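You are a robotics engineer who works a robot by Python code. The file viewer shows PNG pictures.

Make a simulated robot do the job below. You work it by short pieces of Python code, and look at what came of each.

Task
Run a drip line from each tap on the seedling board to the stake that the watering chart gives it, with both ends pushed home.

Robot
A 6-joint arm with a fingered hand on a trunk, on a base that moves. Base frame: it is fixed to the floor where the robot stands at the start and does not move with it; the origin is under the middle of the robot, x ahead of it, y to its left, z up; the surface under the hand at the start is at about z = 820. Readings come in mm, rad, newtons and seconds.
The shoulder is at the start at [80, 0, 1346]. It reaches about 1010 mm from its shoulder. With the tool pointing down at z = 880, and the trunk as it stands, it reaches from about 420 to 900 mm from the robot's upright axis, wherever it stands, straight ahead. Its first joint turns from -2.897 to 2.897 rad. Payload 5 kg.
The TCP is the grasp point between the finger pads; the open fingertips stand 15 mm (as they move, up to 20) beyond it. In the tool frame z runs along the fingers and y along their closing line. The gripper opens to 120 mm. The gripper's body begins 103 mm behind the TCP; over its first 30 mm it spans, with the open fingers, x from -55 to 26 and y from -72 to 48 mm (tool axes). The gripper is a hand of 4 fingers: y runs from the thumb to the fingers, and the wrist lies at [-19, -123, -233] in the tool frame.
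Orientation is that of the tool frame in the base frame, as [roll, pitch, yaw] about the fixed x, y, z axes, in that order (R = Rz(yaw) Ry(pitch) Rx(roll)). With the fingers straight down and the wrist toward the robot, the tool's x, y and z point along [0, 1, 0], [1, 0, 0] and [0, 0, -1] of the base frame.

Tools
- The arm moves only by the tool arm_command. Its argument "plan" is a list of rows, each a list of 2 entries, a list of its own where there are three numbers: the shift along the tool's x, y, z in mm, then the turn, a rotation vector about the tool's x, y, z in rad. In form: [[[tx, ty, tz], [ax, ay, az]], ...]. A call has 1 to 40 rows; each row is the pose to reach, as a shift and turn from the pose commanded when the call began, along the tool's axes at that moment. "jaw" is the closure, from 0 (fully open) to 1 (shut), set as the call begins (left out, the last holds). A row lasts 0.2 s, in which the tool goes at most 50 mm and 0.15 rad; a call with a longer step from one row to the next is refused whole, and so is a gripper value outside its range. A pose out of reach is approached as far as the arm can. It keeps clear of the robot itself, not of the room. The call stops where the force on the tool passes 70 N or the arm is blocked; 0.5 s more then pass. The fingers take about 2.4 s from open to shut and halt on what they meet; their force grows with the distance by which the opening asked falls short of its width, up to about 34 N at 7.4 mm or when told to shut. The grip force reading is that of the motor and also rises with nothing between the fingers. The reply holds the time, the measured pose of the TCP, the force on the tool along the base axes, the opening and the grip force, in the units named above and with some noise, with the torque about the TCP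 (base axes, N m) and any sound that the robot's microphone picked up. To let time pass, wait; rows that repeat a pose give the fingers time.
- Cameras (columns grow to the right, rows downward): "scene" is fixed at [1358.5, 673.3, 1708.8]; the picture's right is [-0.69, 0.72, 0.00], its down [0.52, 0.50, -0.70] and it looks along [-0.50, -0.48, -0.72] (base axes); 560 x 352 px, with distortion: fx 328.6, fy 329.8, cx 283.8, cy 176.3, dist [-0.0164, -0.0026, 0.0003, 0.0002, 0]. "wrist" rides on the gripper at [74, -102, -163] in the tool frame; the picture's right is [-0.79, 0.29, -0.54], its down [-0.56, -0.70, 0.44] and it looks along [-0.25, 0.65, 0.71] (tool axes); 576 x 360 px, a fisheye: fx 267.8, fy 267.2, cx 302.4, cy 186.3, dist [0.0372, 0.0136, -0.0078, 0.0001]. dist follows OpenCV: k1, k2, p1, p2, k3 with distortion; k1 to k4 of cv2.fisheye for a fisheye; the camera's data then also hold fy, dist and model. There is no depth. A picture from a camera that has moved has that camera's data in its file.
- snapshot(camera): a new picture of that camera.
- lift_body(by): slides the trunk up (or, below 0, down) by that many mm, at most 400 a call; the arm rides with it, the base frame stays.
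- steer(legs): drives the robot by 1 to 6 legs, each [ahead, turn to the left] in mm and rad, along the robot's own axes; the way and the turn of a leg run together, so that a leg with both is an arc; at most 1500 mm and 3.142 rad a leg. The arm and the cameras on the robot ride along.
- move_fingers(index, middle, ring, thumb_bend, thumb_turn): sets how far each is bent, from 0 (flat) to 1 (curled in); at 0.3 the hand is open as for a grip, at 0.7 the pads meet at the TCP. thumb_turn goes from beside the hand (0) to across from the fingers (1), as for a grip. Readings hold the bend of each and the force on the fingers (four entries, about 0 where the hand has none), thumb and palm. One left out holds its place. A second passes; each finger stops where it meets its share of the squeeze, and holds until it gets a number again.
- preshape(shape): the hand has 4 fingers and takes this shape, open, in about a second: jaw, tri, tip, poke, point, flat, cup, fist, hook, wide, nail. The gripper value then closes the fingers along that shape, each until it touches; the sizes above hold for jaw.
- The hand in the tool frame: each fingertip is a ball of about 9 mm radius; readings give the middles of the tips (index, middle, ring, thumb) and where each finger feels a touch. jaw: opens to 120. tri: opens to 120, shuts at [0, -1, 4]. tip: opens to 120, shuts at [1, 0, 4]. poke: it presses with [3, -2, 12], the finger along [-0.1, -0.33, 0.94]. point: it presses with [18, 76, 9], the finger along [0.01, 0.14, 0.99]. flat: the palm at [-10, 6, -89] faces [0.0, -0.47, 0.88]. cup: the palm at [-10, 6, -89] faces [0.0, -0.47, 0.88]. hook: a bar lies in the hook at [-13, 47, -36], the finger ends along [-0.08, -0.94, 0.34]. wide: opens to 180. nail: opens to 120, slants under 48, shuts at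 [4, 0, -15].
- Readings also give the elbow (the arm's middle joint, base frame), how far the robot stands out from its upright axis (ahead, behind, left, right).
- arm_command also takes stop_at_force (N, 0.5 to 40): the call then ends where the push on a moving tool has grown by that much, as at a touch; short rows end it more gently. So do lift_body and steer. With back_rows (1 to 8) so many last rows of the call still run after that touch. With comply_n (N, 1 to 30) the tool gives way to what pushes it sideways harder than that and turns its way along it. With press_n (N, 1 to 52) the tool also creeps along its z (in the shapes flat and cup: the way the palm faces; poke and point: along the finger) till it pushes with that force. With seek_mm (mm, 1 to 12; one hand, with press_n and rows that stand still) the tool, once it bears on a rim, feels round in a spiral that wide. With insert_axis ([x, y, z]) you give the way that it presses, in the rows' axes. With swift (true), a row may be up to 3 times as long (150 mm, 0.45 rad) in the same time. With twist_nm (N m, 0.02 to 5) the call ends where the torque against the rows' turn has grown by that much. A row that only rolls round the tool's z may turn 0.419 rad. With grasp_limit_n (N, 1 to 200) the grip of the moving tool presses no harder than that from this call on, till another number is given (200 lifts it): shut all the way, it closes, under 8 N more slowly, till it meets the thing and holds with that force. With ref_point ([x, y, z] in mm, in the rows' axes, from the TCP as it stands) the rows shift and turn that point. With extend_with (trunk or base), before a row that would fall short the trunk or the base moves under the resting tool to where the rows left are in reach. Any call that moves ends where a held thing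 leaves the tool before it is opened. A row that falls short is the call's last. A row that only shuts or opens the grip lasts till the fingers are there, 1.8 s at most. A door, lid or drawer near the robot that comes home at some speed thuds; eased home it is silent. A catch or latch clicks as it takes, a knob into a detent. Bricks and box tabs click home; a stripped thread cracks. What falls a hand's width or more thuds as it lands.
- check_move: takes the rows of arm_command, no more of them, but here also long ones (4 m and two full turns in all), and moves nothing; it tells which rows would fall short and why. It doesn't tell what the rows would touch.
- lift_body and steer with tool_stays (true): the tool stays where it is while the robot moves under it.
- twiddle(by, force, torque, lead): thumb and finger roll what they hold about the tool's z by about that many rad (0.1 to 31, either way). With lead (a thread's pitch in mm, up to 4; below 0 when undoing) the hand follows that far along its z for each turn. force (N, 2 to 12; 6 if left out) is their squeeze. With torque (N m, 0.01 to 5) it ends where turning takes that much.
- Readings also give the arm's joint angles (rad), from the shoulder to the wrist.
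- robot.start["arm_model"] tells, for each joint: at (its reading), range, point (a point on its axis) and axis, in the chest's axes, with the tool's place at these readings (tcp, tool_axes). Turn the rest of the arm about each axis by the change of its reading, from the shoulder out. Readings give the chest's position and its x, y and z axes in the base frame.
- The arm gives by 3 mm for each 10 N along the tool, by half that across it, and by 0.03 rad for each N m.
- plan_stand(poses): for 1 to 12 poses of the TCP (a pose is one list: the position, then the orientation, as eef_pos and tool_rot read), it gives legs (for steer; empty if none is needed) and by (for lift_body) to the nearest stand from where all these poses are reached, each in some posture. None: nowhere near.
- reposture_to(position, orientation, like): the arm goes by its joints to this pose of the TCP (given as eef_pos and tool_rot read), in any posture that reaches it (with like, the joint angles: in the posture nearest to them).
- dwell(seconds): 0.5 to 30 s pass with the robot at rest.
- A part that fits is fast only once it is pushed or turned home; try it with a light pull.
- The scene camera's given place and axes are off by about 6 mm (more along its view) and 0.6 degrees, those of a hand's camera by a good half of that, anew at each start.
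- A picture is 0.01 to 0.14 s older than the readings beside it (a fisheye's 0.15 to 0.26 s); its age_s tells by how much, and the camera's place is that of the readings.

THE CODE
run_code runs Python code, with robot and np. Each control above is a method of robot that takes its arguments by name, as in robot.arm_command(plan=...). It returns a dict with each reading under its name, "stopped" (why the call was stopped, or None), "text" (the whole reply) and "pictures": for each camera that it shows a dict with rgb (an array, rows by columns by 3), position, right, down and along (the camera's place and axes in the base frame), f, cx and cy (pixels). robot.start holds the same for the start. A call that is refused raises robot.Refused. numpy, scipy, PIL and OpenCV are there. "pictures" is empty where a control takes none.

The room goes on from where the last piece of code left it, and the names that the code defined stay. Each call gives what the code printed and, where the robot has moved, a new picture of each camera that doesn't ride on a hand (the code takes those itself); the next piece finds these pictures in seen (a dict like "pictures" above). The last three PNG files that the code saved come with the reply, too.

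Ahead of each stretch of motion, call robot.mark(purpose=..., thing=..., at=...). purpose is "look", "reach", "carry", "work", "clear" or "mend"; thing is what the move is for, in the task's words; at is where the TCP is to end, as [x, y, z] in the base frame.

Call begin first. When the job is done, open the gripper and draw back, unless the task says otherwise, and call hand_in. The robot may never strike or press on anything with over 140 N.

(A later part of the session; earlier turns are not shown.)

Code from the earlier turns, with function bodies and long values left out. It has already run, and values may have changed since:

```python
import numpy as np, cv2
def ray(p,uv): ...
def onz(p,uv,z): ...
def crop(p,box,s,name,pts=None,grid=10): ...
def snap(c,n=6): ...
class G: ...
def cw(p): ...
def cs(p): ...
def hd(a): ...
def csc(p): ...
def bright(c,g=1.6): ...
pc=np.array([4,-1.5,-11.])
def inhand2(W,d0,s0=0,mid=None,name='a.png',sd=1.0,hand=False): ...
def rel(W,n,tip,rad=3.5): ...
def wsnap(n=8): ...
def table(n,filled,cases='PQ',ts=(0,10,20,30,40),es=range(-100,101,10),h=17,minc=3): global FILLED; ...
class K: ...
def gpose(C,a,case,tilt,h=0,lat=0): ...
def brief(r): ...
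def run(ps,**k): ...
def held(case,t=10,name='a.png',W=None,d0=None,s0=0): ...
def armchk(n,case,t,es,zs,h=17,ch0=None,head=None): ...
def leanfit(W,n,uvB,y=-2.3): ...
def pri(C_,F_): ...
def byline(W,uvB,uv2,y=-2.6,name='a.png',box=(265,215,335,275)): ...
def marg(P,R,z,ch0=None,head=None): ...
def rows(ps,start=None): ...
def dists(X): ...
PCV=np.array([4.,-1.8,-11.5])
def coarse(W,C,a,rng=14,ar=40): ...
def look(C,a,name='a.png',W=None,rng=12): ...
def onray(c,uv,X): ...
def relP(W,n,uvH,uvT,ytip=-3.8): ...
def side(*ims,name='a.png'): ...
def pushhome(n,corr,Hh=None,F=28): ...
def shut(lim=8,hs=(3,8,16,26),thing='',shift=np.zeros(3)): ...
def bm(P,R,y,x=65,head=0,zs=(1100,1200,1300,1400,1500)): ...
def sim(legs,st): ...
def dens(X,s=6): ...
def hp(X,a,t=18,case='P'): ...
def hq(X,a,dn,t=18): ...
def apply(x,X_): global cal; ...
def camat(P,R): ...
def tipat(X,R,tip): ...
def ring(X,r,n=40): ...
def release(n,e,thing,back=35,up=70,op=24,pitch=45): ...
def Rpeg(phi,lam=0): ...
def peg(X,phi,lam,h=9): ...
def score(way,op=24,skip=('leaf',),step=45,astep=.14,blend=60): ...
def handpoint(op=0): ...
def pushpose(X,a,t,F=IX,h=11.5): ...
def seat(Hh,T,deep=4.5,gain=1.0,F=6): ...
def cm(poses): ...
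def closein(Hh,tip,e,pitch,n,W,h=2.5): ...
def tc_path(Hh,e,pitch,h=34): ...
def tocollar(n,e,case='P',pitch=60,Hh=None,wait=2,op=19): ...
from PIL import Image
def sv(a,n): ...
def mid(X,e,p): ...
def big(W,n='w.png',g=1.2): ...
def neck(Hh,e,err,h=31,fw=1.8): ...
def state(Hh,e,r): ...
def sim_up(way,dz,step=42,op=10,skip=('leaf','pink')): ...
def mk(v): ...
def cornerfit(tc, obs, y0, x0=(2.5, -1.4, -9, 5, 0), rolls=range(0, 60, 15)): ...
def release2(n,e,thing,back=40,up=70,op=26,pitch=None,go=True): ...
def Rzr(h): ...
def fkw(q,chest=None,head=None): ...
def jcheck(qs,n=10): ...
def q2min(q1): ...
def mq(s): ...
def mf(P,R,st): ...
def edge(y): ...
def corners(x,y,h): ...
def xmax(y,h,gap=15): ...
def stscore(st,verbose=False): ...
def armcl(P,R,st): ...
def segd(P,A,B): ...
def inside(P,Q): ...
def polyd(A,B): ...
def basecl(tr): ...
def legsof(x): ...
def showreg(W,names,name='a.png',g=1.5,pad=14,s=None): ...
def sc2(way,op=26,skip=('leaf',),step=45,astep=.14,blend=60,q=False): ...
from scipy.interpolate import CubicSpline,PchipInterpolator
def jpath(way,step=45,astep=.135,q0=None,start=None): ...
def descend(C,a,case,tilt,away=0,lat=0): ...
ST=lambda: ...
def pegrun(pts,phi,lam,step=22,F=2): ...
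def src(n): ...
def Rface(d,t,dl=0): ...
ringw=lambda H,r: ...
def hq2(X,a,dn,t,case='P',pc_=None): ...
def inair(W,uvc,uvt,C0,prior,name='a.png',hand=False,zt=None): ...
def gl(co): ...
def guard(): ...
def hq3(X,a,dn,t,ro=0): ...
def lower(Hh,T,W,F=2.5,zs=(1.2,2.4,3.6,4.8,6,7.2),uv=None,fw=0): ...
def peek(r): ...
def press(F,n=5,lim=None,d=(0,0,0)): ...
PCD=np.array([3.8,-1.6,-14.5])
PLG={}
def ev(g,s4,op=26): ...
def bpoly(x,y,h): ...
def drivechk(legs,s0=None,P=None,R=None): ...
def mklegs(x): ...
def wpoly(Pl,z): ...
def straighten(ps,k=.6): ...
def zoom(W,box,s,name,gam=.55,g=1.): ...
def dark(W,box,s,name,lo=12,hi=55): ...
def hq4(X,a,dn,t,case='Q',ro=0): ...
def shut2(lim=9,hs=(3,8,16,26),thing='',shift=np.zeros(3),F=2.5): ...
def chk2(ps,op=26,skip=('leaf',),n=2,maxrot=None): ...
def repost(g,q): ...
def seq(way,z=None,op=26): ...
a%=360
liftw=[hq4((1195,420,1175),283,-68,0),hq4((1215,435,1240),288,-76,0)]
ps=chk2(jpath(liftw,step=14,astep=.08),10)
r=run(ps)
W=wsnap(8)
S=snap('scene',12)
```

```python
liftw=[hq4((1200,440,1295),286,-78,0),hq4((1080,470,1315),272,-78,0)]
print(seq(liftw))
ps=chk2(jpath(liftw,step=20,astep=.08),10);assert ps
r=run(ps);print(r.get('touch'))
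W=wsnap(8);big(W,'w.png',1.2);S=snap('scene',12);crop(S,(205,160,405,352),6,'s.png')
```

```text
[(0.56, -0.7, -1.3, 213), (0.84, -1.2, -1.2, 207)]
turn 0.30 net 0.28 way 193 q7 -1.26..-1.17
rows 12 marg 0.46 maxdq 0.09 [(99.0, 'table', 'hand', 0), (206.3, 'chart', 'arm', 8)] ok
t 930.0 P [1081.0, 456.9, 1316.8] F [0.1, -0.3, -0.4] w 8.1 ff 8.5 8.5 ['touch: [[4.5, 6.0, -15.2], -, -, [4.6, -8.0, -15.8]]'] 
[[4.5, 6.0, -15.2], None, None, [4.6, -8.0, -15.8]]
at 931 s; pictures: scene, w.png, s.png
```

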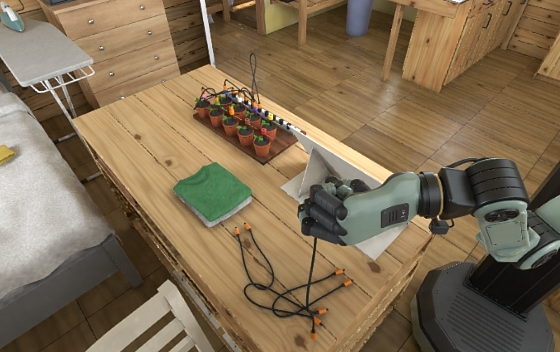

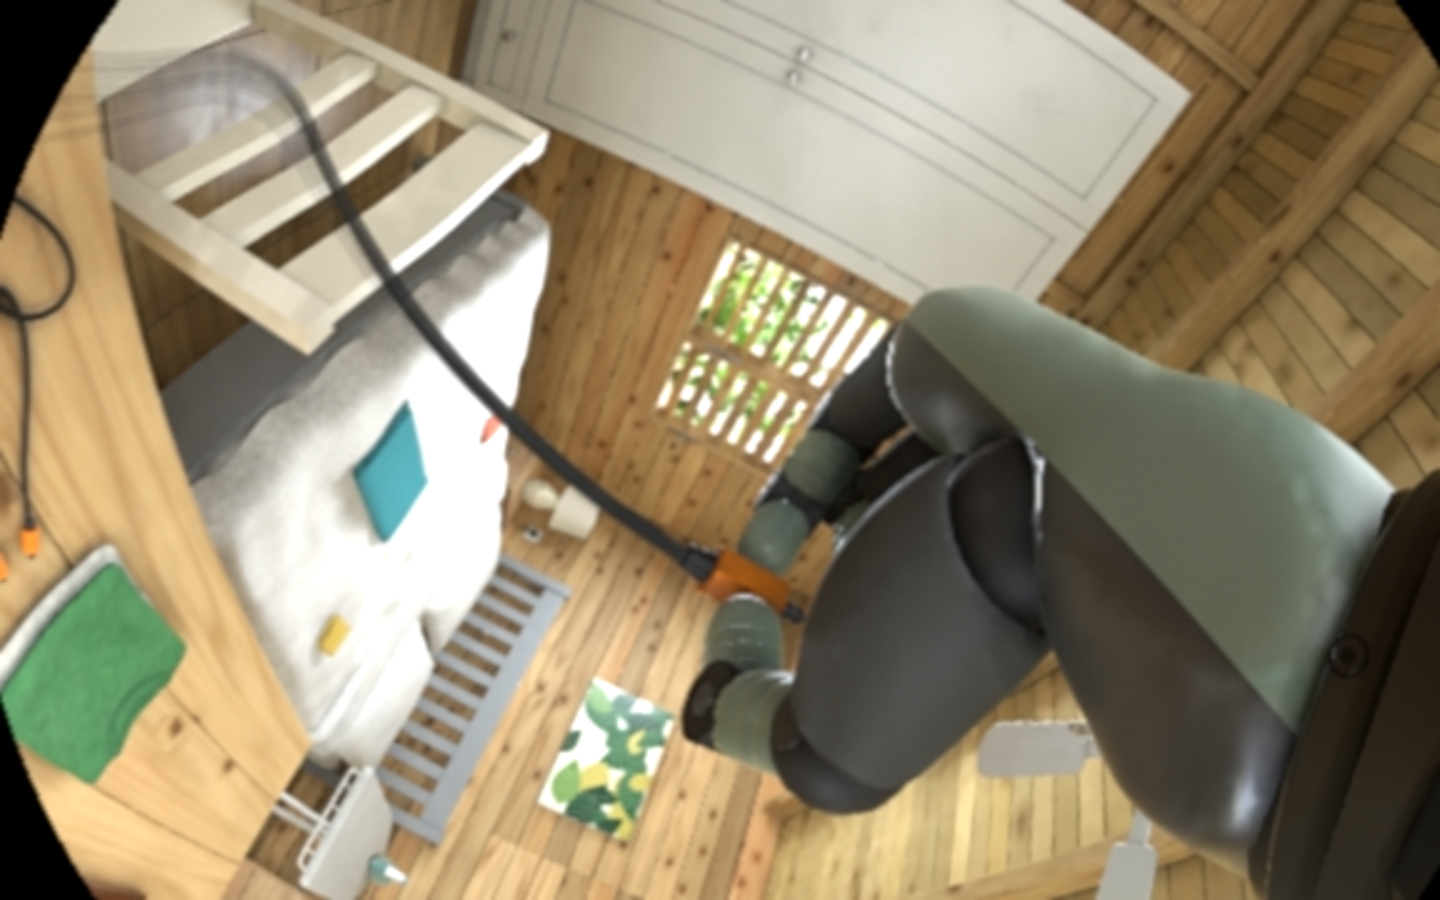

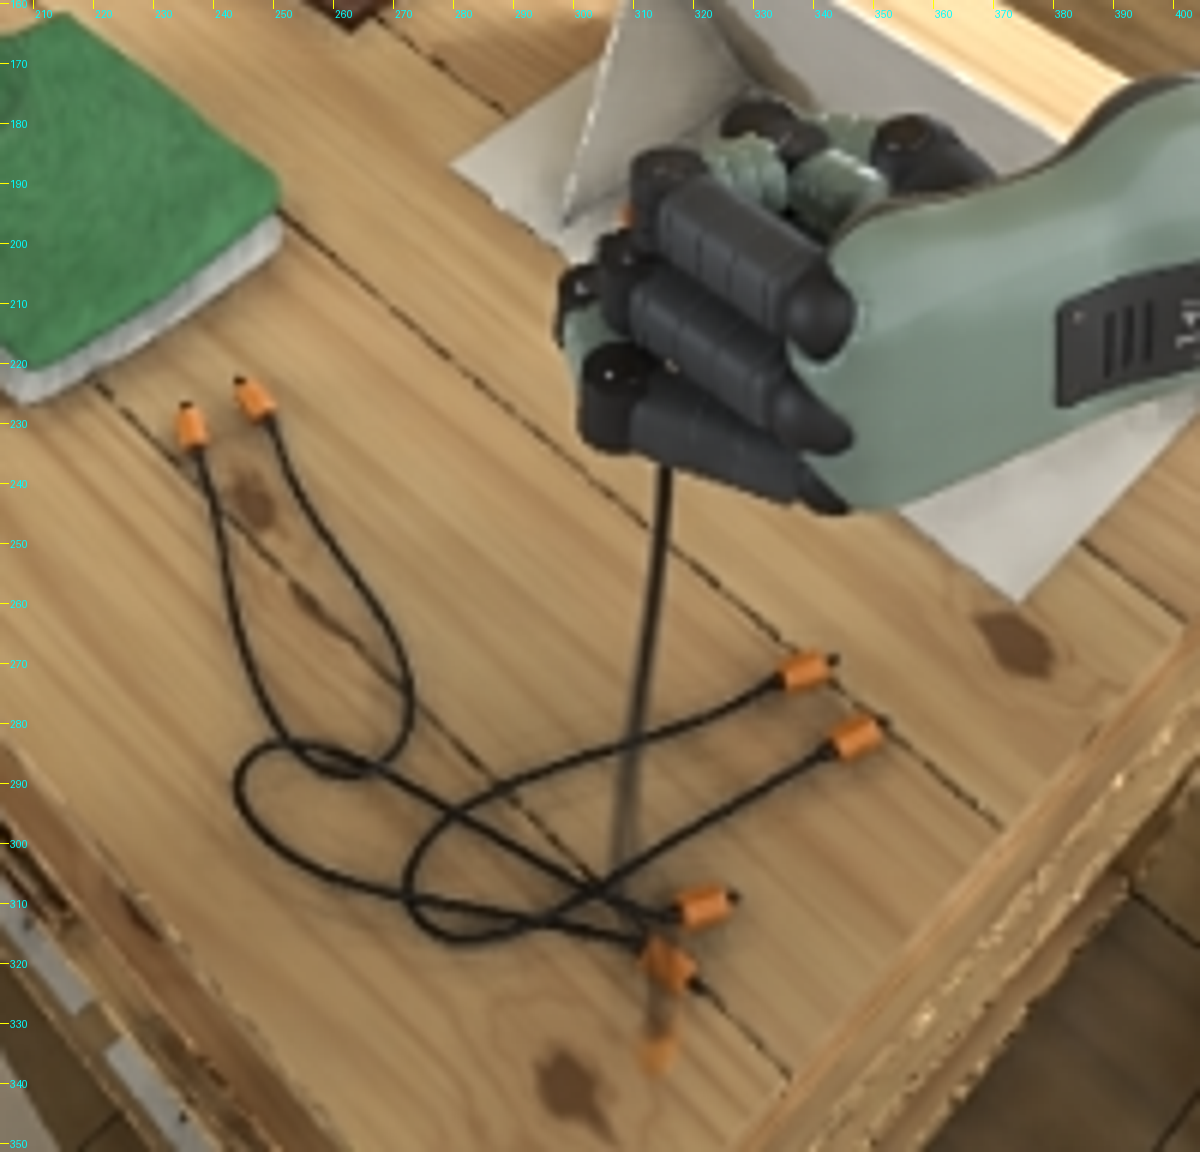

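```python
import time
S=snap('scene',8);W=wsnap(6)
Image.fromarray(np.clip(S['rgb']*1.1,0,255).astype(np.uint8)).resize((1680,1056),Image.BICUBIC).save('s.png')
big(W,'w.png')
print(ST(),G.P.round(1),np.round(G.q,2))
```

```text
(np.float64(314.4), np.float64(935.1), np.float64(3.77291188977704), np.float64(1276.4)) [1082.7  456.5 1317.2] [ 0.51  1.12  0.    1.39 -0.46 -1.17 -1.17]
at 935 s; pictures: s.png, w.png
```

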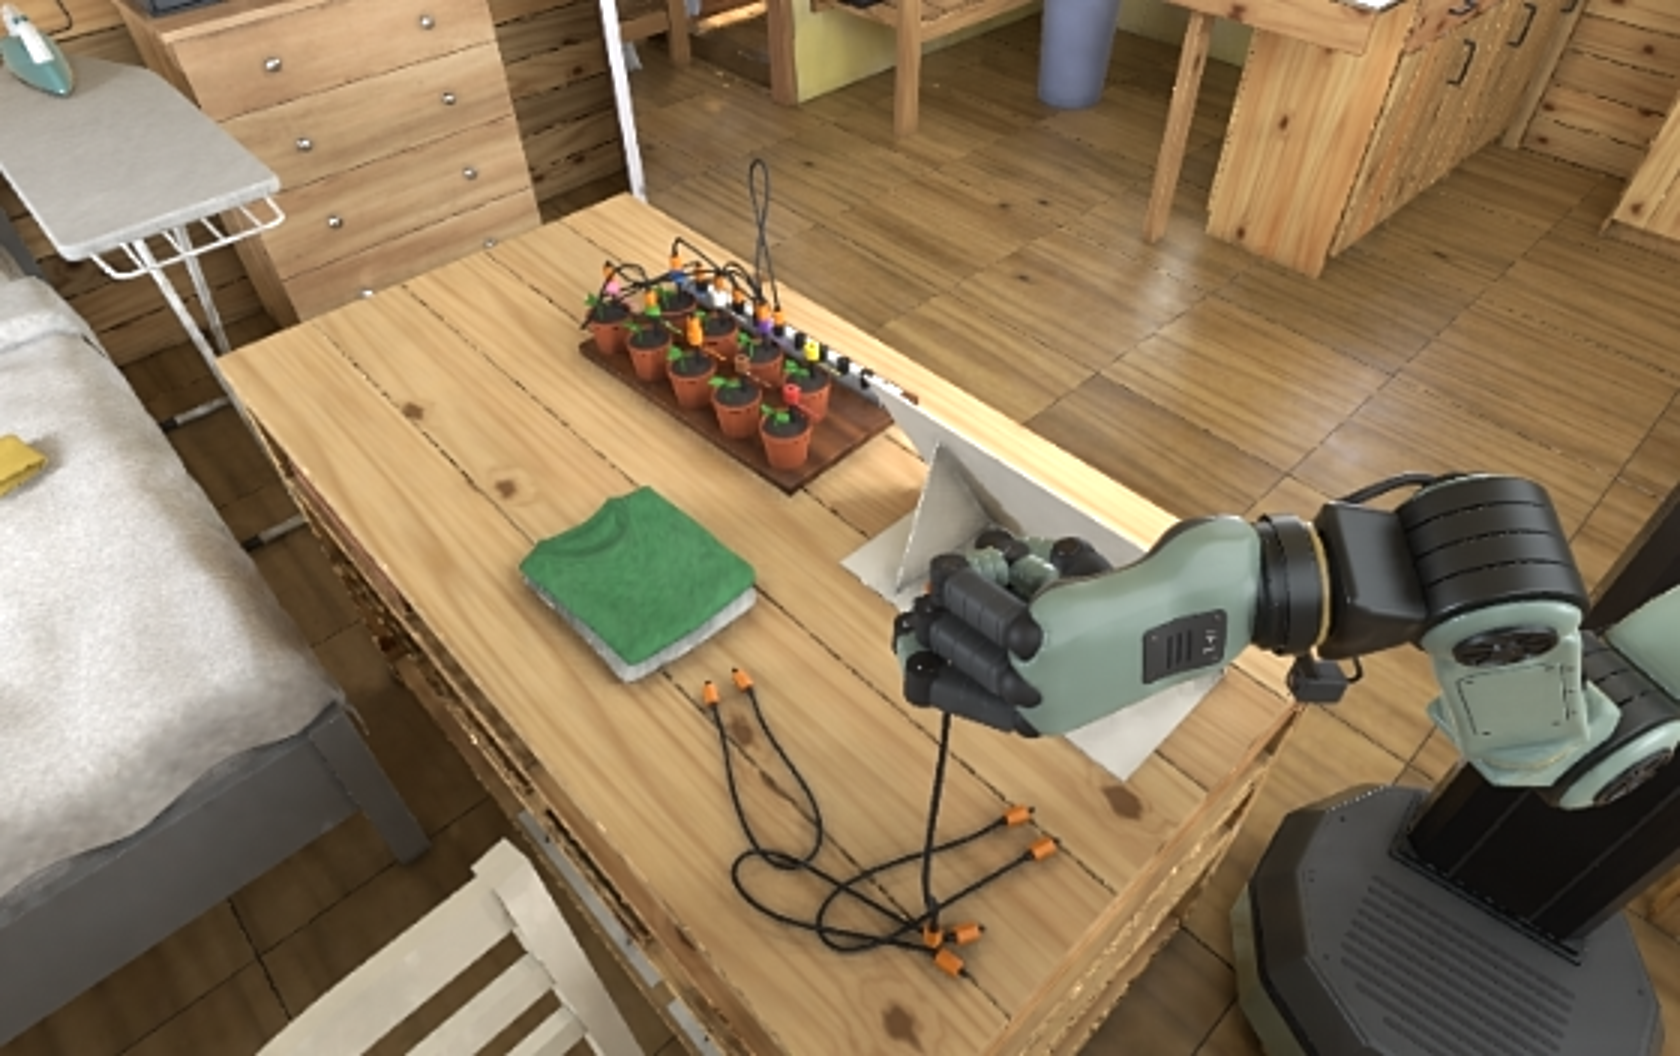

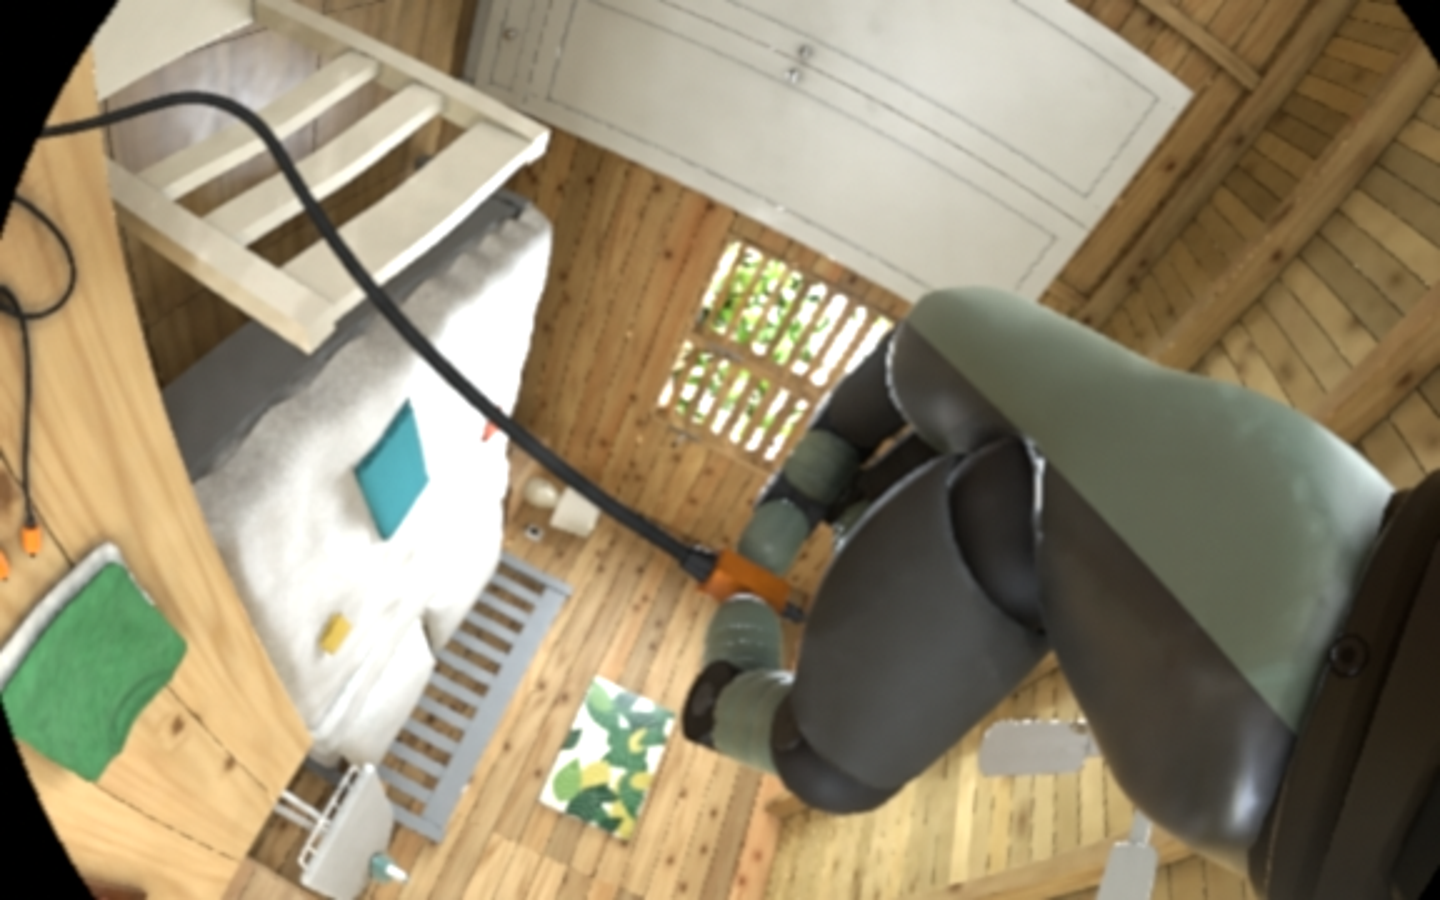

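```python
c=csc(S)
for z in (900,930,960,990,1020,1050): print(z,np.round(onz(c,(311,313),z)))
print(G.P+G.R@PCV)
print(np.round(G.R,2))
print(globals().get('HOSE',{}).keys())
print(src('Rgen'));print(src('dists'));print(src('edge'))
```

```text
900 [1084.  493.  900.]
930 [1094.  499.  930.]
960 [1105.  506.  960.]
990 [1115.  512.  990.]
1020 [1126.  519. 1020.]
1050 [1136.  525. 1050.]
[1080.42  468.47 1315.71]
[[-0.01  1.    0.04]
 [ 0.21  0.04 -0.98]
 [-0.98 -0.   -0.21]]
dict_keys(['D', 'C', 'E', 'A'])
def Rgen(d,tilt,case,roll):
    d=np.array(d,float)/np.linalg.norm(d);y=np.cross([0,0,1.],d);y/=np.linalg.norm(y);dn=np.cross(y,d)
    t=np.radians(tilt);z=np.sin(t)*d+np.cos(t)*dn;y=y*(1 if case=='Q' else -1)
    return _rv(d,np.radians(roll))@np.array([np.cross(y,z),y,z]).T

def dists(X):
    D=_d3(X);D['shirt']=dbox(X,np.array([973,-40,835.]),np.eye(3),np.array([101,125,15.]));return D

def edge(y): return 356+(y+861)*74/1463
at 935 s; pictures: none, as the robot has not moved
```

```python
car=[hq4((900,590,1290),245,-75,0),hq4((700,625,1270),212,-72,0),hq4((540,560,1240),200,-70,0),hq4((500,420,1220),215,-70,0)]
print(seq(car))
for y in (130,260,390,520):
    w=[hq4((500,y+40,1200),215,-70,0),hq4((520,y-50,1060),222,-68,0),hq4((480,y-30,970),190,-45,0),hq4((edge(y)+10,y,880),152,-15,0),hq4((edge(y)-15,y,828),140,0,0)]
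    print(y,seq(w))
print(PLG)
```

```text
[(0.38, -1.6, -1.1, 247), (0.17, -1.8, -1.2, 193), (0.16, -1.8, -1.3, 199), (0.23, -1.8, -1.3, 161)]
130 [(0.66, -1.3, -1.0, 162), (0.6, -0.9, -0.8, 97), (0.34, -1.1, -0.0, 52), (0.11, -1.2, 0.7, 88), (0.3, -1.1, 0.9, 120)]
260 [(0.47, -1.5, -1.1, 158), (0.67, -1.1, -0.9, 102), (0.55, -1.5, -0.3, 57), (0.38, -1.6, 0.4, 90), (0.42, -1.5, 0.7, 119)]
390 [(0.2, -1.7, -1.2, 174), (0.45, -1.3, -1.0, 107), (0.34, -1.7, -0.4, 62), (0.17, -1.8, 0.4, 85), (0.32, -1.7, 0.7, 118)]
520 [(-0.1, -1.9, -1.4, 208), (0.12, -1.5, -1.0, 112), (0.17, -1.8, -0.4, 112), (0.02, -2.0, 0.3, 94), (0.22, -1.8, 0.7, 120)]
{'F1': (array([1019.81,  127.56,  828.  ]), np.float64(257.5930231341034)), 'F2': (array([981.13, 138.38, 828.  ]), np.float64(256.82311706055555)), 'G1': (array([874.99, 347.03, 828.  ]), np.float64(188.47259391079103)), 'G2': (array([870.63, 386.67, 828.  ]), np.float64(188.93865558195853)), 'H1': (array([904.71, 458.73, 828.  ]), np.float64(159.89306564454026)), 'H2': (array([918.62, 496.25, 828.  ]), np.float64(162.42704753813916)), 'I1': (array([1022.21,  490.51,  828.  ]), np.float64(96.29715953370207)), 'I2': (array([1064.45,  497.06,  828.  ]), np.float64(98.09513986990913))}
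at 935 s; pictures: none, as the robot has not moved
```

```python
way=[hq4((900,595,1295),245,-75,0),hq4((700,630,1275),215,-72,0),hq4((520,540,1245),205,-70,0),hq4((480,340,1225),212,-70,0),hq4((480,190,1210),215,-70,0)]
ps=jpath(way,step=32,astep=.09)
print(len(ps));o=chk2(ps,maxrot=2.2);print(o)
print(cm(ps[:40]))
```

```text
34
turn 1.40 net 1.00 way 1014 q7 -1.39..-1.02
rows 34 marg 0.13 maxdq 0.10 [(99.0, 'table', 'hand', 0), (150.5, 'chart', 'arm', 25)] ok
[(array([1074.31,  471.45, 1315.26]), array([[-0.01,  1.  ,  0.01],
       [ 0.21,  0.01, -0.98],
       [-0.98, -0.01, -0.21]])), (array([1056.28,  496.82, 1312.6 ]), array([[-0.01,  1.  , -0.05],
       [ 0.21, -0.04, -0.98],
       [-0.98, -0.02, -0.21]])), (array([1035.5 ,  520.  , 1309.87]), array([[-0.  ,  0.99, -0.1 ],
       [ 0.22, -0.1 , -0.97],
       [-0.98, -0.03, -0.21]])), (array([1012.05,  540.43, 1306.98]), array([[ 0.01,  0.99, -0.16],
       [ 0.22, -0.16, -0.96],
       [-0.97, -0.03, -0.22]])), (array([ 986.07,  557.51, 1303.96]), array([[ 0.03,  0.98, -0.22],
       [ 0.23, -0.22, -0.95],
       [-0.97, -0.03, -0.23]])), (array([ 957.89,  570.63, 1300.95]), array([[ 0.05,  0.96, -0.28],
       [ 0.23, -0.28, -0.93],
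       [-0.97, -0.02, -0.24]])), (array([ 928.02,  579.28, 1298.19]), array([[ 0.08,  0.94, -0.34],
       [ 0.24, -0.35, -0.91],
       [-0.97, -0.01, -0.25]])), (array([ 897.12,  583.24, 1296.  ]), array([[ 0.11,  0.91, -0.41],
       [ 0.23, -0.42, -0.88],
       [-0.97, -0.  , -0.26]])), (array([ 865.95,  585.14, 1294.45]), array([[ 0.14,  0.87, -0.47],
       [ 0.23, -0.49, -0.84],
       [-0.96,  0.01, -0.27]])), (array([ 834.87,  588.14, 1293.04]), array([[ 0.16,  0.83, -0.54],
       [ 0.22, -0.56, -0.8 ],
       [-0.96,  0.01, -0.27]])), (array([ 803.99,  592.67, 1291.42]), array([[ 0.18,  0.77, -0.61],
       [ 0.2 , -0.63, -0.75],
       [-0.96,  0.01, -0.27]])), (array([ 773.43,  598.9 , 1289.28]), array([[ 0.2 ,  0.72, -0.67],
       [ 0.19, -0.7 , -0.69],
       [-0.96,  0.01, -0.28]])), (array([ 743.31,  606.74, 1286.26]), array([[ 0.22,  0.66, -0.72],
       [ 0.18, -0.75, -0.63],
       [-0.96,  0.01, -0.29]])), (array([ 713.71,  615.63, 1281.64]), array([[ 0.24,  0.6 , -0.76],
       [ 0.17, -0.8 , -0.58],
       [-0.96,  0.  , -0.3 ]])), (array([ 684.63,  621.14, 1272.92]), array([[ 0.26,  0.57, -0.78],
       [ 0.18, -0.82, -0.54],
       [-0.95, -0.  , -0.31]])), (array([ 656.52,  610.16, 1265.  ]), array([[ 0.27,  0.55, -0.79],
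       [ 0.18, -0.83, -0.52],
       [-0.94, -0.  , -0.33]])), (array([ 629.09,  596.46, 1258.91]), array([[ 0.28,  0.53, -0.8 ],
       [ 0.18, -0.85, -0.5 ],
       [-0.94, -0.  , -0.34]])), (array([ 601.52,  582.6 , 1253.85]), array([[ 0.29,  0.51, -0.81],
       [ 0.18, -0.86, -0.48],
       [-0.94, -0.  , -0.34]])), (array([ 573.68,  568.95, 1249.71]), array([[ 0.3 ,  0.48, -0.82],
       [ 0.17, -0.88, -0.45],
       [-0.94, -0.  , -0.34]])), (array([ 545.77,  555.21, 1246.6 ]), array([[ 0.31,  0.46, -0.84],
       [ 0.16, -0.89, -0.43],
       [-0.94, -0.  , -0.34]])), (array([ 518.59,  539.88, 1244.93]), array([[ 0.31,  0.43, -0.85],
       [ 0.15, -0.9 , -0.4 ],
       [-0.94, -0.  , -0.34]])), (array([ 497.88,  517.14, 1246.05]), array([[ 0.31,  0.42, -0.86],
       [ 0.14, -0.91, -0.39],
       [-0.94,  0.  , -0.34]])), (array([ 488.04,  487.63, 1248.29]), array([[ 0.3 ,  0.43, -0.85],
       [ 0.13, -0.9 , -0.41],
       [-0.95,  0.01, -0.33]])), (array([ 482.82,  456.84, 1248.96]), array([[ 0.29,  0.45, -0.85],
       [ 0.13, -0.89, -0.43],
       [-0.95,  0.01, -0.32]])), (array([ 479.52,  425.8 , 1247.2 ]), array([[ 0.28,  0.47, -0.84],
       [ 0.14, -0.88, -0.45],
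       [-0.95,  0.01, -0.32]])), (array([ 476.94,  394.98, 1242.74]), array([[ 0.28,  0.49, -0.82],
       [ 0.15, -0.87, -0.47],
       [-0.95,  0.01, -0.32]])), (array([ 474.35,  364.65, 1235.57]), array([[ 0.29,  0.51, -0.81],
       [ 0.16, -0.86, -0.49],
       [-0.94,  0.01, -0.33]])), (array([ 471.1 ,  335.06, 1226.01]), array([[ 0.29,  0.53, -0.8 ],
       [ 0.18, -0.85, -0.5 ],
       [-0.94,  0.  , -0.34]])), (array([ 467.38,  305.31, 1217.43]), array([[ 0.29,  0.54, -0.79],
       [ 0.19, -0.84, -0.5 ],
       [-0.94, -0.01, -0.35]])), (array([ 464.69,  274.54, 1212.73]), array([[ 0.29,  0.54, -0.79],
       [ 0.2 , -0.84, -0.51],
       [-0.94, -0.01, -0.35]])), (array([ 463.6 ,  243.38, 1210.61]), array([[ 0.29,  0.55, -0.78],
       [ 0.2 , -0.83, -0.52],
       [-0.94, -0.  , -0.35]])), (array([ 465.16,  212.18, 1210.  ]), array([[ 0.29,  0.56, -0.77],
       [ 0.2 , -0.83, -0.53],
       [-0.94, -0.  , -0.35]])), (array([ 468.74,  190.6 , 1209.94]), array([[ 0.28,  0.57, -0.77],
       [ 0.2 , -0.82, -0.54],
       [-0.94,  0.  , -0.35]])), (array([ 471.06,  181.54, 1209.83]), array([[ 0.28,  0.57, -0.77],
       [ 0.2 , -0.82, -0.54],
       [-0.94,  0.  , -0.34]]))]
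ok
at 935 s; pictures: scene
```

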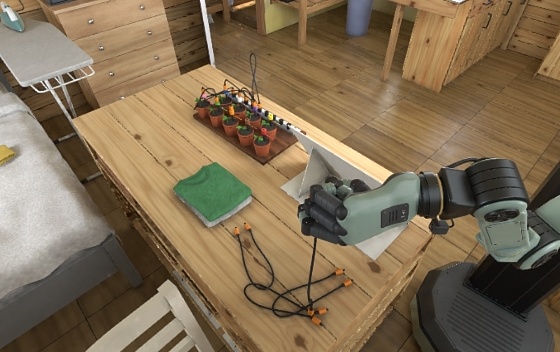

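```python
robot.mark(purpose='carry',thing='drip line',at=[471,182,1210])
r=run(ps)
S=snap('scene',3);W=wsnap(3)
Image.fromarray(np.clip(S['rgb']*1.1,0,255).astype(np.uint8)).resize((1680,1056),Image.BICUBIC).save('s.png')
big(W,'w.png')
```

```text
t 942.0 P [472.0, 178.7, 1209.8] F [-0.4, 0.2, 0.5] w 8.0 ff 8.2 8.2 ['touch: [[4.6, 5.9, -15.4], -, -, [3.0, -7.3, -15.5]]']
at 942 s; pictures: scene, s.png, w.png
```

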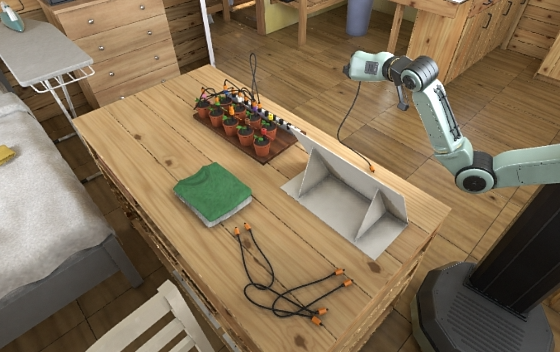

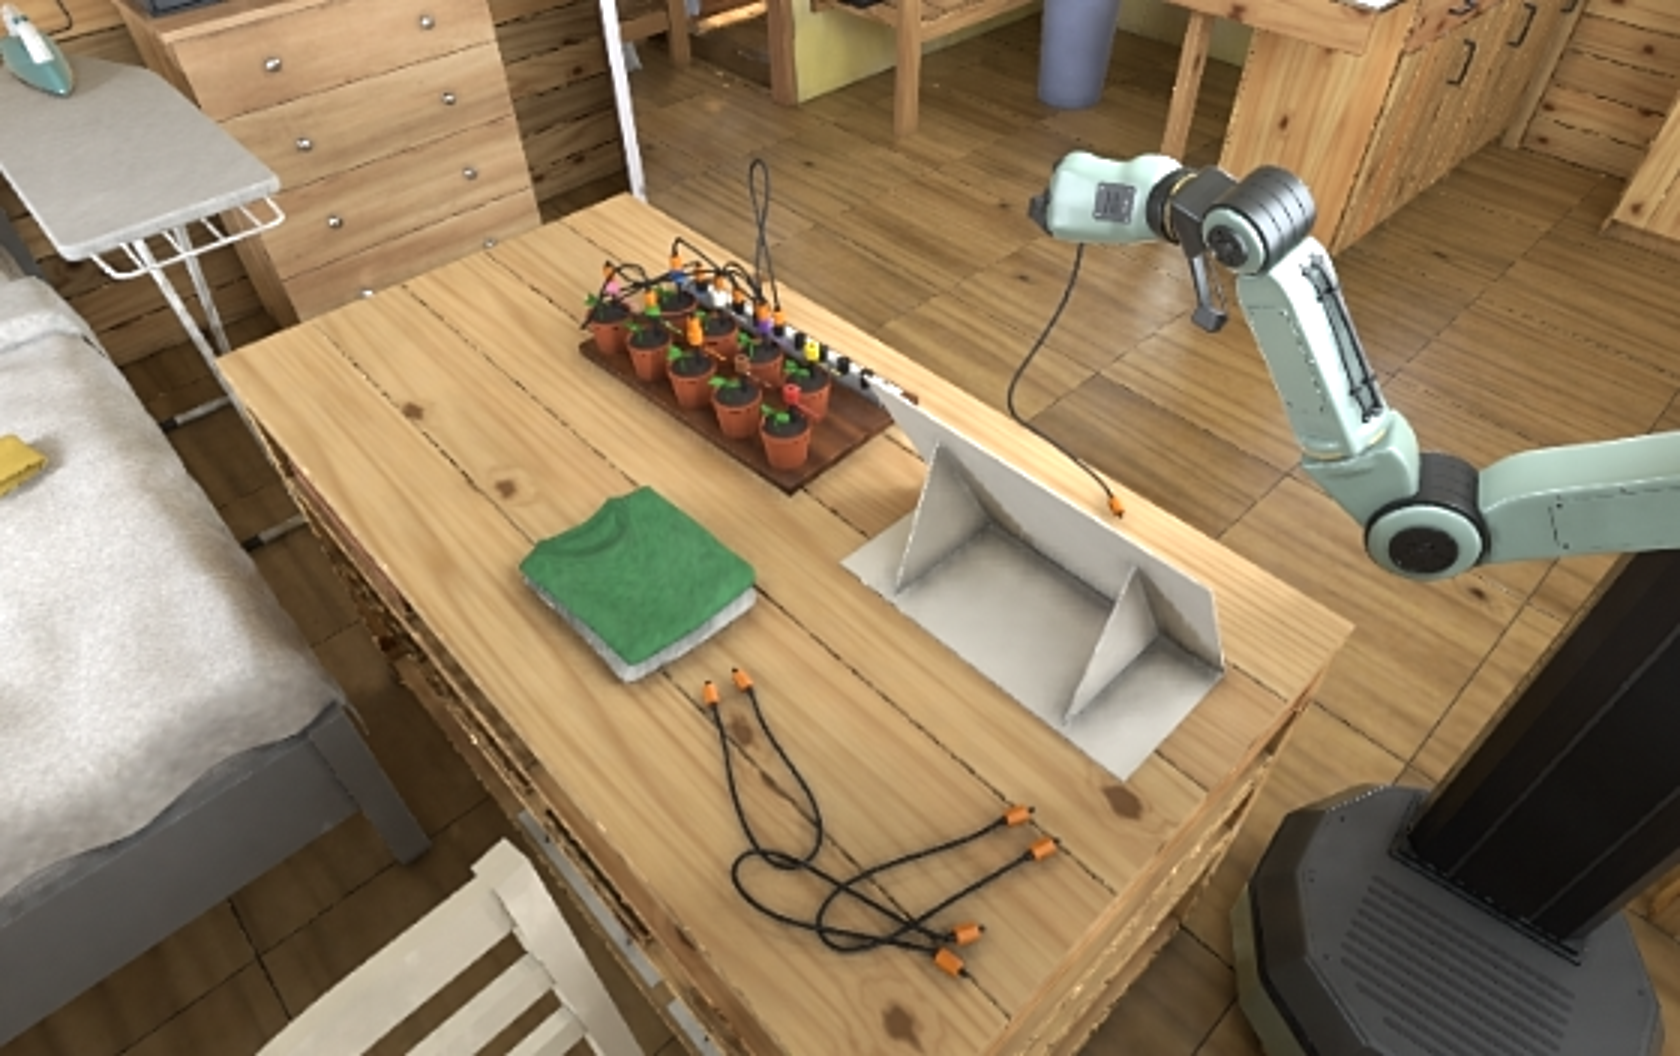

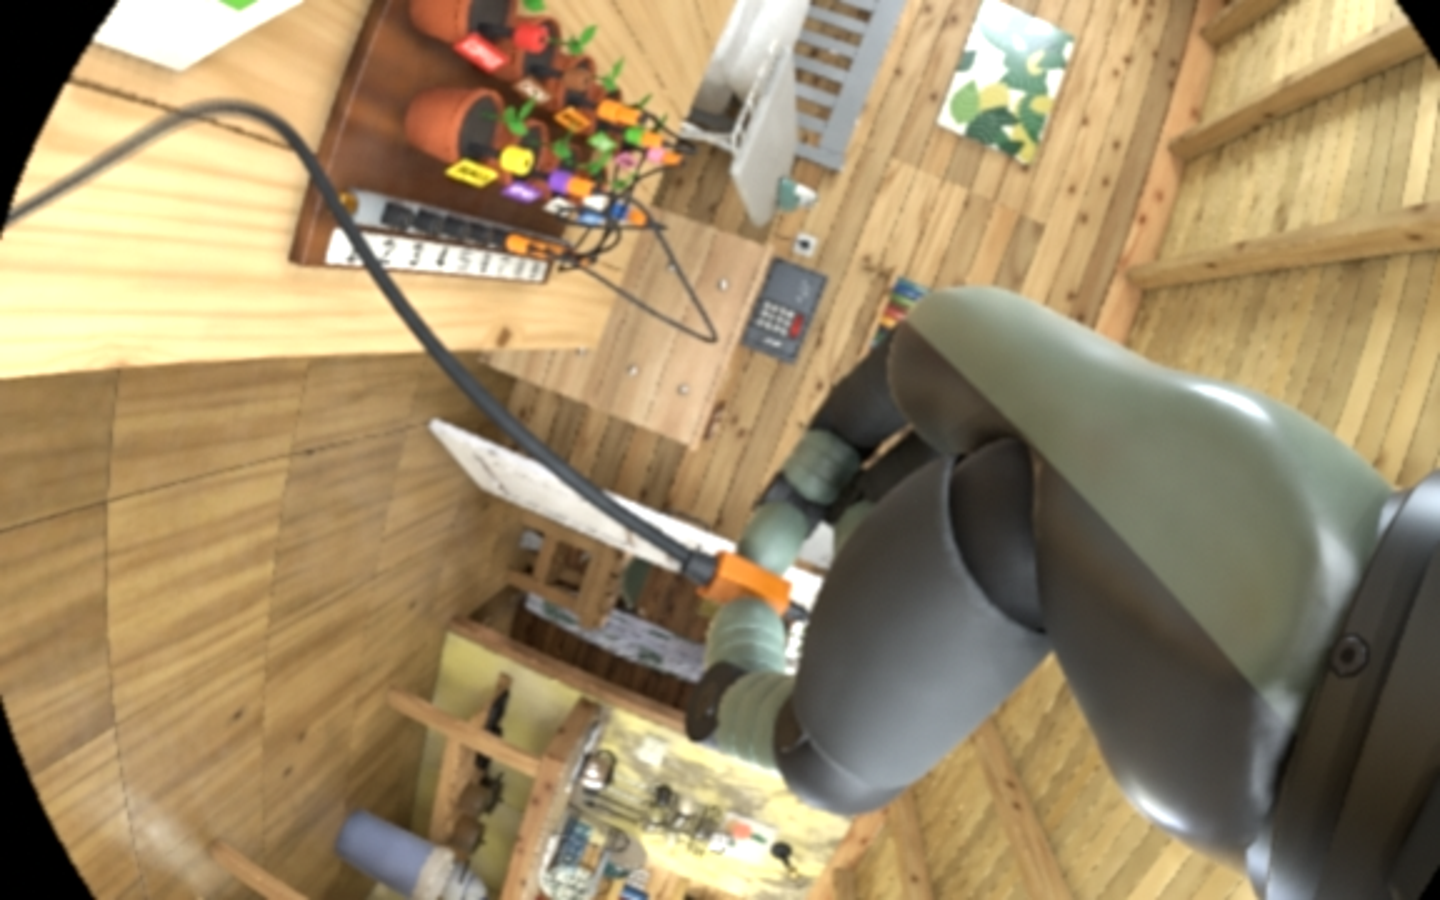

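```python
def curve3(c1,pts1,c2,pts2,n=200):
    pts2=np.array(pts2,float);t=np.r_[0,np.cumsum(np.linalg.norm(np.diff(pts2,axis=0),axis=1))];f=PchipInterpolator(t,pts2);U=f(np.linspace(0,t[-1],n))
    out=[]
    for uv in pts1:
        o1=np.array(c1['position']);d1=ray(c1,uv);d1=np.array(d1[1] if isinstance(d1,tuple) else d1);best=[]
        for u in U:
            o2=np.array(c2['position']);d2=ray(c2,u);d2=np.array(d2[1] if isinstance(d2,tuple) else d2)
            A=np.c_[d1,-d2];s=np.linalg.lstsq(A,o2-o1,rcond=None)[0];a=o1+s[0]*d1;b=o2+s[1]*d2
            best.append((np.linalg.norm(a-b),tuple(((a+b)/2).round()),tuple(u.round())))
        e=np.array([b[0] for b in best]);loc=[i for i in range(len(e)) if (i==0 or e[i]<=e[i-1]) and (i==len(e)-1 or e[i]<=e[i+1]) and e[i]<12]
        out.append([(round(e[i],1),[int(v) for v in best[i][1]]) for i in loc])
    return out
cs=csc(S);cwv=cw(W)
sp=np.array([(1080,245),(1072,285),(1045,338),(1012,393),(1018,418),(1065,455),(1103,487),(1117,508)])/3-.33
wp=np.array([(690,560),(560,470),(440,355),(350,230),(290,135),(230,105),(160,125),(80,175),(10,218)])/2.5-.3
for a,b in zip(wp,curve3(cwv,wp,cs,sp)): print(a.round(),b)
for z in (830,860,890,920,950): print(z,np.round(onz(cs,sp[-1],z)))
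```

```text
[276. 224.] []
[224. 188.] [(np.float64(0.7), [495, 192, 1147])]
[176. 142.] [(np.float64(0.3), [513, 194, 1103])]
[140.  92.] [(np.float64(0.5), [537, 182, 1050])]
[116.  54.] [(np.float64(0.6), [561, 173, 1003])]
[92. 42.] [(np.float64(0.1), [566, 186, 979])]
[64. 50.] [(np.float64(0.0), [554, 196, 953])]
[32. 70.] [(np.float64(0.8), [530, 210, 926])]
[ 4. 87.] [(np.float64(0.3), [509, 228, 903])]
830 [473. 298. 830.]
860 [503. 311. 860.]
890 [533. 323. 890.]
920 [564. 336. 920.]
950 [594. 349. 950.]
at 942 s; pictures: none, as the robot has not moved
```

```python
way=[hq4((480,70,1150),215,-70,0),hq4((485,5,1060),212,-68,0),hq4((475,60,985),180,-45,0),hq4((455,135,900),146,-16,0),hq4((448,165,850),135,-3,0)]
print(seq(way))
ps=jpath(way,step=30,astep=.1)
o=chk2(ps,maxrot=2.9)
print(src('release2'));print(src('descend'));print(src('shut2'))
```

```text
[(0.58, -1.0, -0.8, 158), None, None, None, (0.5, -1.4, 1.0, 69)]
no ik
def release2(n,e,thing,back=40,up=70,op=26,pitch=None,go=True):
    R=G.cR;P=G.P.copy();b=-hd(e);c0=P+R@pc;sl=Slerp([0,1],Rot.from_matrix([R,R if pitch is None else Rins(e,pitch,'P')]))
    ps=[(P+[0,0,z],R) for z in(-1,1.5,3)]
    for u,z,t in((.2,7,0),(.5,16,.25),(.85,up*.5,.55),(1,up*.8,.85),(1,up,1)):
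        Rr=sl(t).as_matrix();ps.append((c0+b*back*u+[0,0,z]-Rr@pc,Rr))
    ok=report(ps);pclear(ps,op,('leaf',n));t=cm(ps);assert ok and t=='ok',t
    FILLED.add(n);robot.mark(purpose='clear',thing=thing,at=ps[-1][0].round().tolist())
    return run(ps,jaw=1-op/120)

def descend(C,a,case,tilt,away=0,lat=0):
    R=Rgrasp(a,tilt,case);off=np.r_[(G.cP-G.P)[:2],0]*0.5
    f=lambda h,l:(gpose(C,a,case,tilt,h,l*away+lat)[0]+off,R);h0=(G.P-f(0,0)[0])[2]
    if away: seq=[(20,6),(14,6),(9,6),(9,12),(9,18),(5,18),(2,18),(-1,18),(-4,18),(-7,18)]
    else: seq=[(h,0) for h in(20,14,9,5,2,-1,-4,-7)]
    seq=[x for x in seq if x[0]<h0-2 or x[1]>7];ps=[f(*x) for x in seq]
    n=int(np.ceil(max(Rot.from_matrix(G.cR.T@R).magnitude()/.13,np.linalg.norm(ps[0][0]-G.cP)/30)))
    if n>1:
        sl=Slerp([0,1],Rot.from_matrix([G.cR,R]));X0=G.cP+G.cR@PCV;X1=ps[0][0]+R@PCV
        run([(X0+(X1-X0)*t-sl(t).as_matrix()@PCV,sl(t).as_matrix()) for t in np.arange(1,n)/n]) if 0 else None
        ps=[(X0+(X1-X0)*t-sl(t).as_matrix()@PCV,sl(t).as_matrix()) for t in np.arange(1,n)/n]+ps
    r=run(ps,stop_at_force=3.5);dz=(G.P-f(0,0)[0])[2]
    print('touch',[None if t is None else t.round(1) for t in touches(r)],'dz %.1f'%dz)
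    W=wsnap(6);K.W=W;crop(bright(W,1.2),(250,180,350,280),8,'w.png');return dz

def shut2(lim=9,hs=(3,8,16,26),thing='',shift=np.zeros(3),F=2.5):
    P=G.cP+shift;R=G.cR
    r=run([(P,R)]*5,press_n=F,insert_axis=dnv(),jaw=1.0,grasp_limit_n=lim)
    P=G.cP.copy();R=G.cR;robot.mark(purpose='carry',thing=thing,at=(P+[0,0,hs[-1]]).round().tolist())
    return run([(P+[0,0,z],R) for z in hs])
at 942 s; pictures: none, as the robot has not moved
```

```python
for dy in (30,50,70,90):
    way=[hq4((480,70+dy*.6,1150),215,-70,0),hq4((485,5+dy,1060),212,-68,0),hq4((475,60+dy*.7,985),180,-45,0),hq4((455,135+dy*.4,900),146,-16,0),hq4((448,165+dy*.3,850),135,-3,0)]
    print(dy,seq(way),seq(way,1200))
print(PCV,PCD,pc)
```

```text
30 [(0.59, -1.0, -0.8, 159), (0.4, -0.8, -0.4, 102), None, (0.12, -1.3, 0.8, 59), (0.51, -1.4, 1.0, 70)] [(0.59, -1.1, -0.9, 157), (0.49, -0.9, -0.6, 102), None, (0.36, -1.5, 0.7, 59), (0.45, -1.6, 0.9, 70)]
50 [(0.59, -1.1, -0.8, 160), (0.59, -0.9, -0.5, 103), None, (0.29, -1.4, 0.8, 59), (0.51, -1.4, 0.9, 70)] [(0.59, -1.2, -0.9, 152), (0.59, -1.0, -0.6, 103), None, (0.45, -1.5, 0.6, 59), (0.43, -1.6, 0.9, 70)]
70 [(0.6, -1.1, -0.9, 160), (0.6, -0.9, -0.6, 104), None, (0.4, -1.4, 0.7, 59), (0.51, -1.4, 0.9, 71)] [(0.6, -1.2, -0.9, 148), (0.6, -1.0, -0.7, 104), (0.22, -1.3, 0.1, 44), (0.44, -1.6, 0.6, 59), (0.41, -1.6, 0.8, 71)]
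90 [(0.6, -1.1, -0.9, 161), (0.61, -1.0, -0.6, 105), (0.31, -1.2, 0.1, 44), (0.48, -1.5, 0.7, 59), (0.51, -1.5, 0.9, 72)] [(0.6, -1.2, -1.0, 145), (0.61, -1.1, -0.7, 105), (0.42, -1.4, -0.0, 44), (0.41, -1.6, 0.6, 59), (0.39, -1.6, 0.8, 72)]
[  4.   -1.8 -11.5] [  3.8  -1.6 -14.5] [  4.   -1.5 -11. ]
at 942 s; pictures: none, as the robot has not moved
```

```python
way=[hq4((480,95,1150),215,-70,0),hq4((485,55,1060),212,-68,0),hq4((475,115,985),186,-48,0),hq4((456,165,900),148,-17,0),hq4((450,188,850),135,-3,0)]
print(seq(way))
ps=jpath(way,step=28,astep=.1)
o=chk2(ps,maxrot=2.9)
X=np.array([p[0]+p[1]@PCV for p in ps]);print(X.round().astype(int).tolist())
```

```text
[(0.59, -1.0, -0.8, 159), (0.59, -0.9, -0.5, 103), (0.4, -1.2, -0.0, 49), (0.43, -1.4, 0.7, 56), (0.51, -1.5, 0.9, 69)]
turn 1.88 net 1.76 way 486 q7 -1.00..0.94
rows 28 marg 0.40 maxdq 0.12 [(40.9, 'table', 'hand', 27), (44.1, 'chart', 'cam', 16)] ok
[[479, 177, 1206], [477, 152, 1197], [475, 129, 1183], [476, 109, 1166], [481, 92, 1146], [484, 78, 1123], [485, 66, 1099], [485, 57, 1074], [485, 56, 1050], [484, 64, 1032], [482, 74, 1017], [480, 86, 1005], [478, 98, 996], [476, 110, 988], [474, 118, 983], [472, 124, 976], [470, 131, 968], [467, 137, 958], [465, 142, 949], [462, 148, 939], [460, 153, 928], [458, 158, 918], [457, 163, 906], [455, 167, 893], [454, 172, 880], [452, 178, 865], [451, 185, 855], [450, 188, 850]]
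at 944 s; pictures: scene
```

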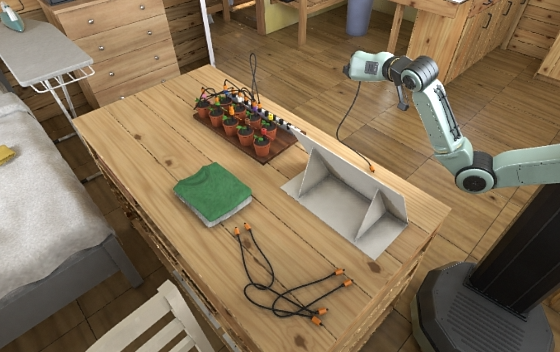

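```python
robot.mark(purpose='carry',thing='drip line',at=[450,188,838])
r=run(ps)
S=snap('scene',4);W=wsnap(4)
crop(S,(280,90,460,230),7,'s.png')
big(W,'w.png')
```

```text
t 949.7 P [445.0, 189.3, 838.0] F [0.3, 0.1, -0.3] w 8.1 ff 8.2 8.1 ['touch: [[5.1, 5.9, -15.2], -, -, [3.9, -8.1, -15.0]]']
at 950 s; pictures: scene, s.png, w.png
```

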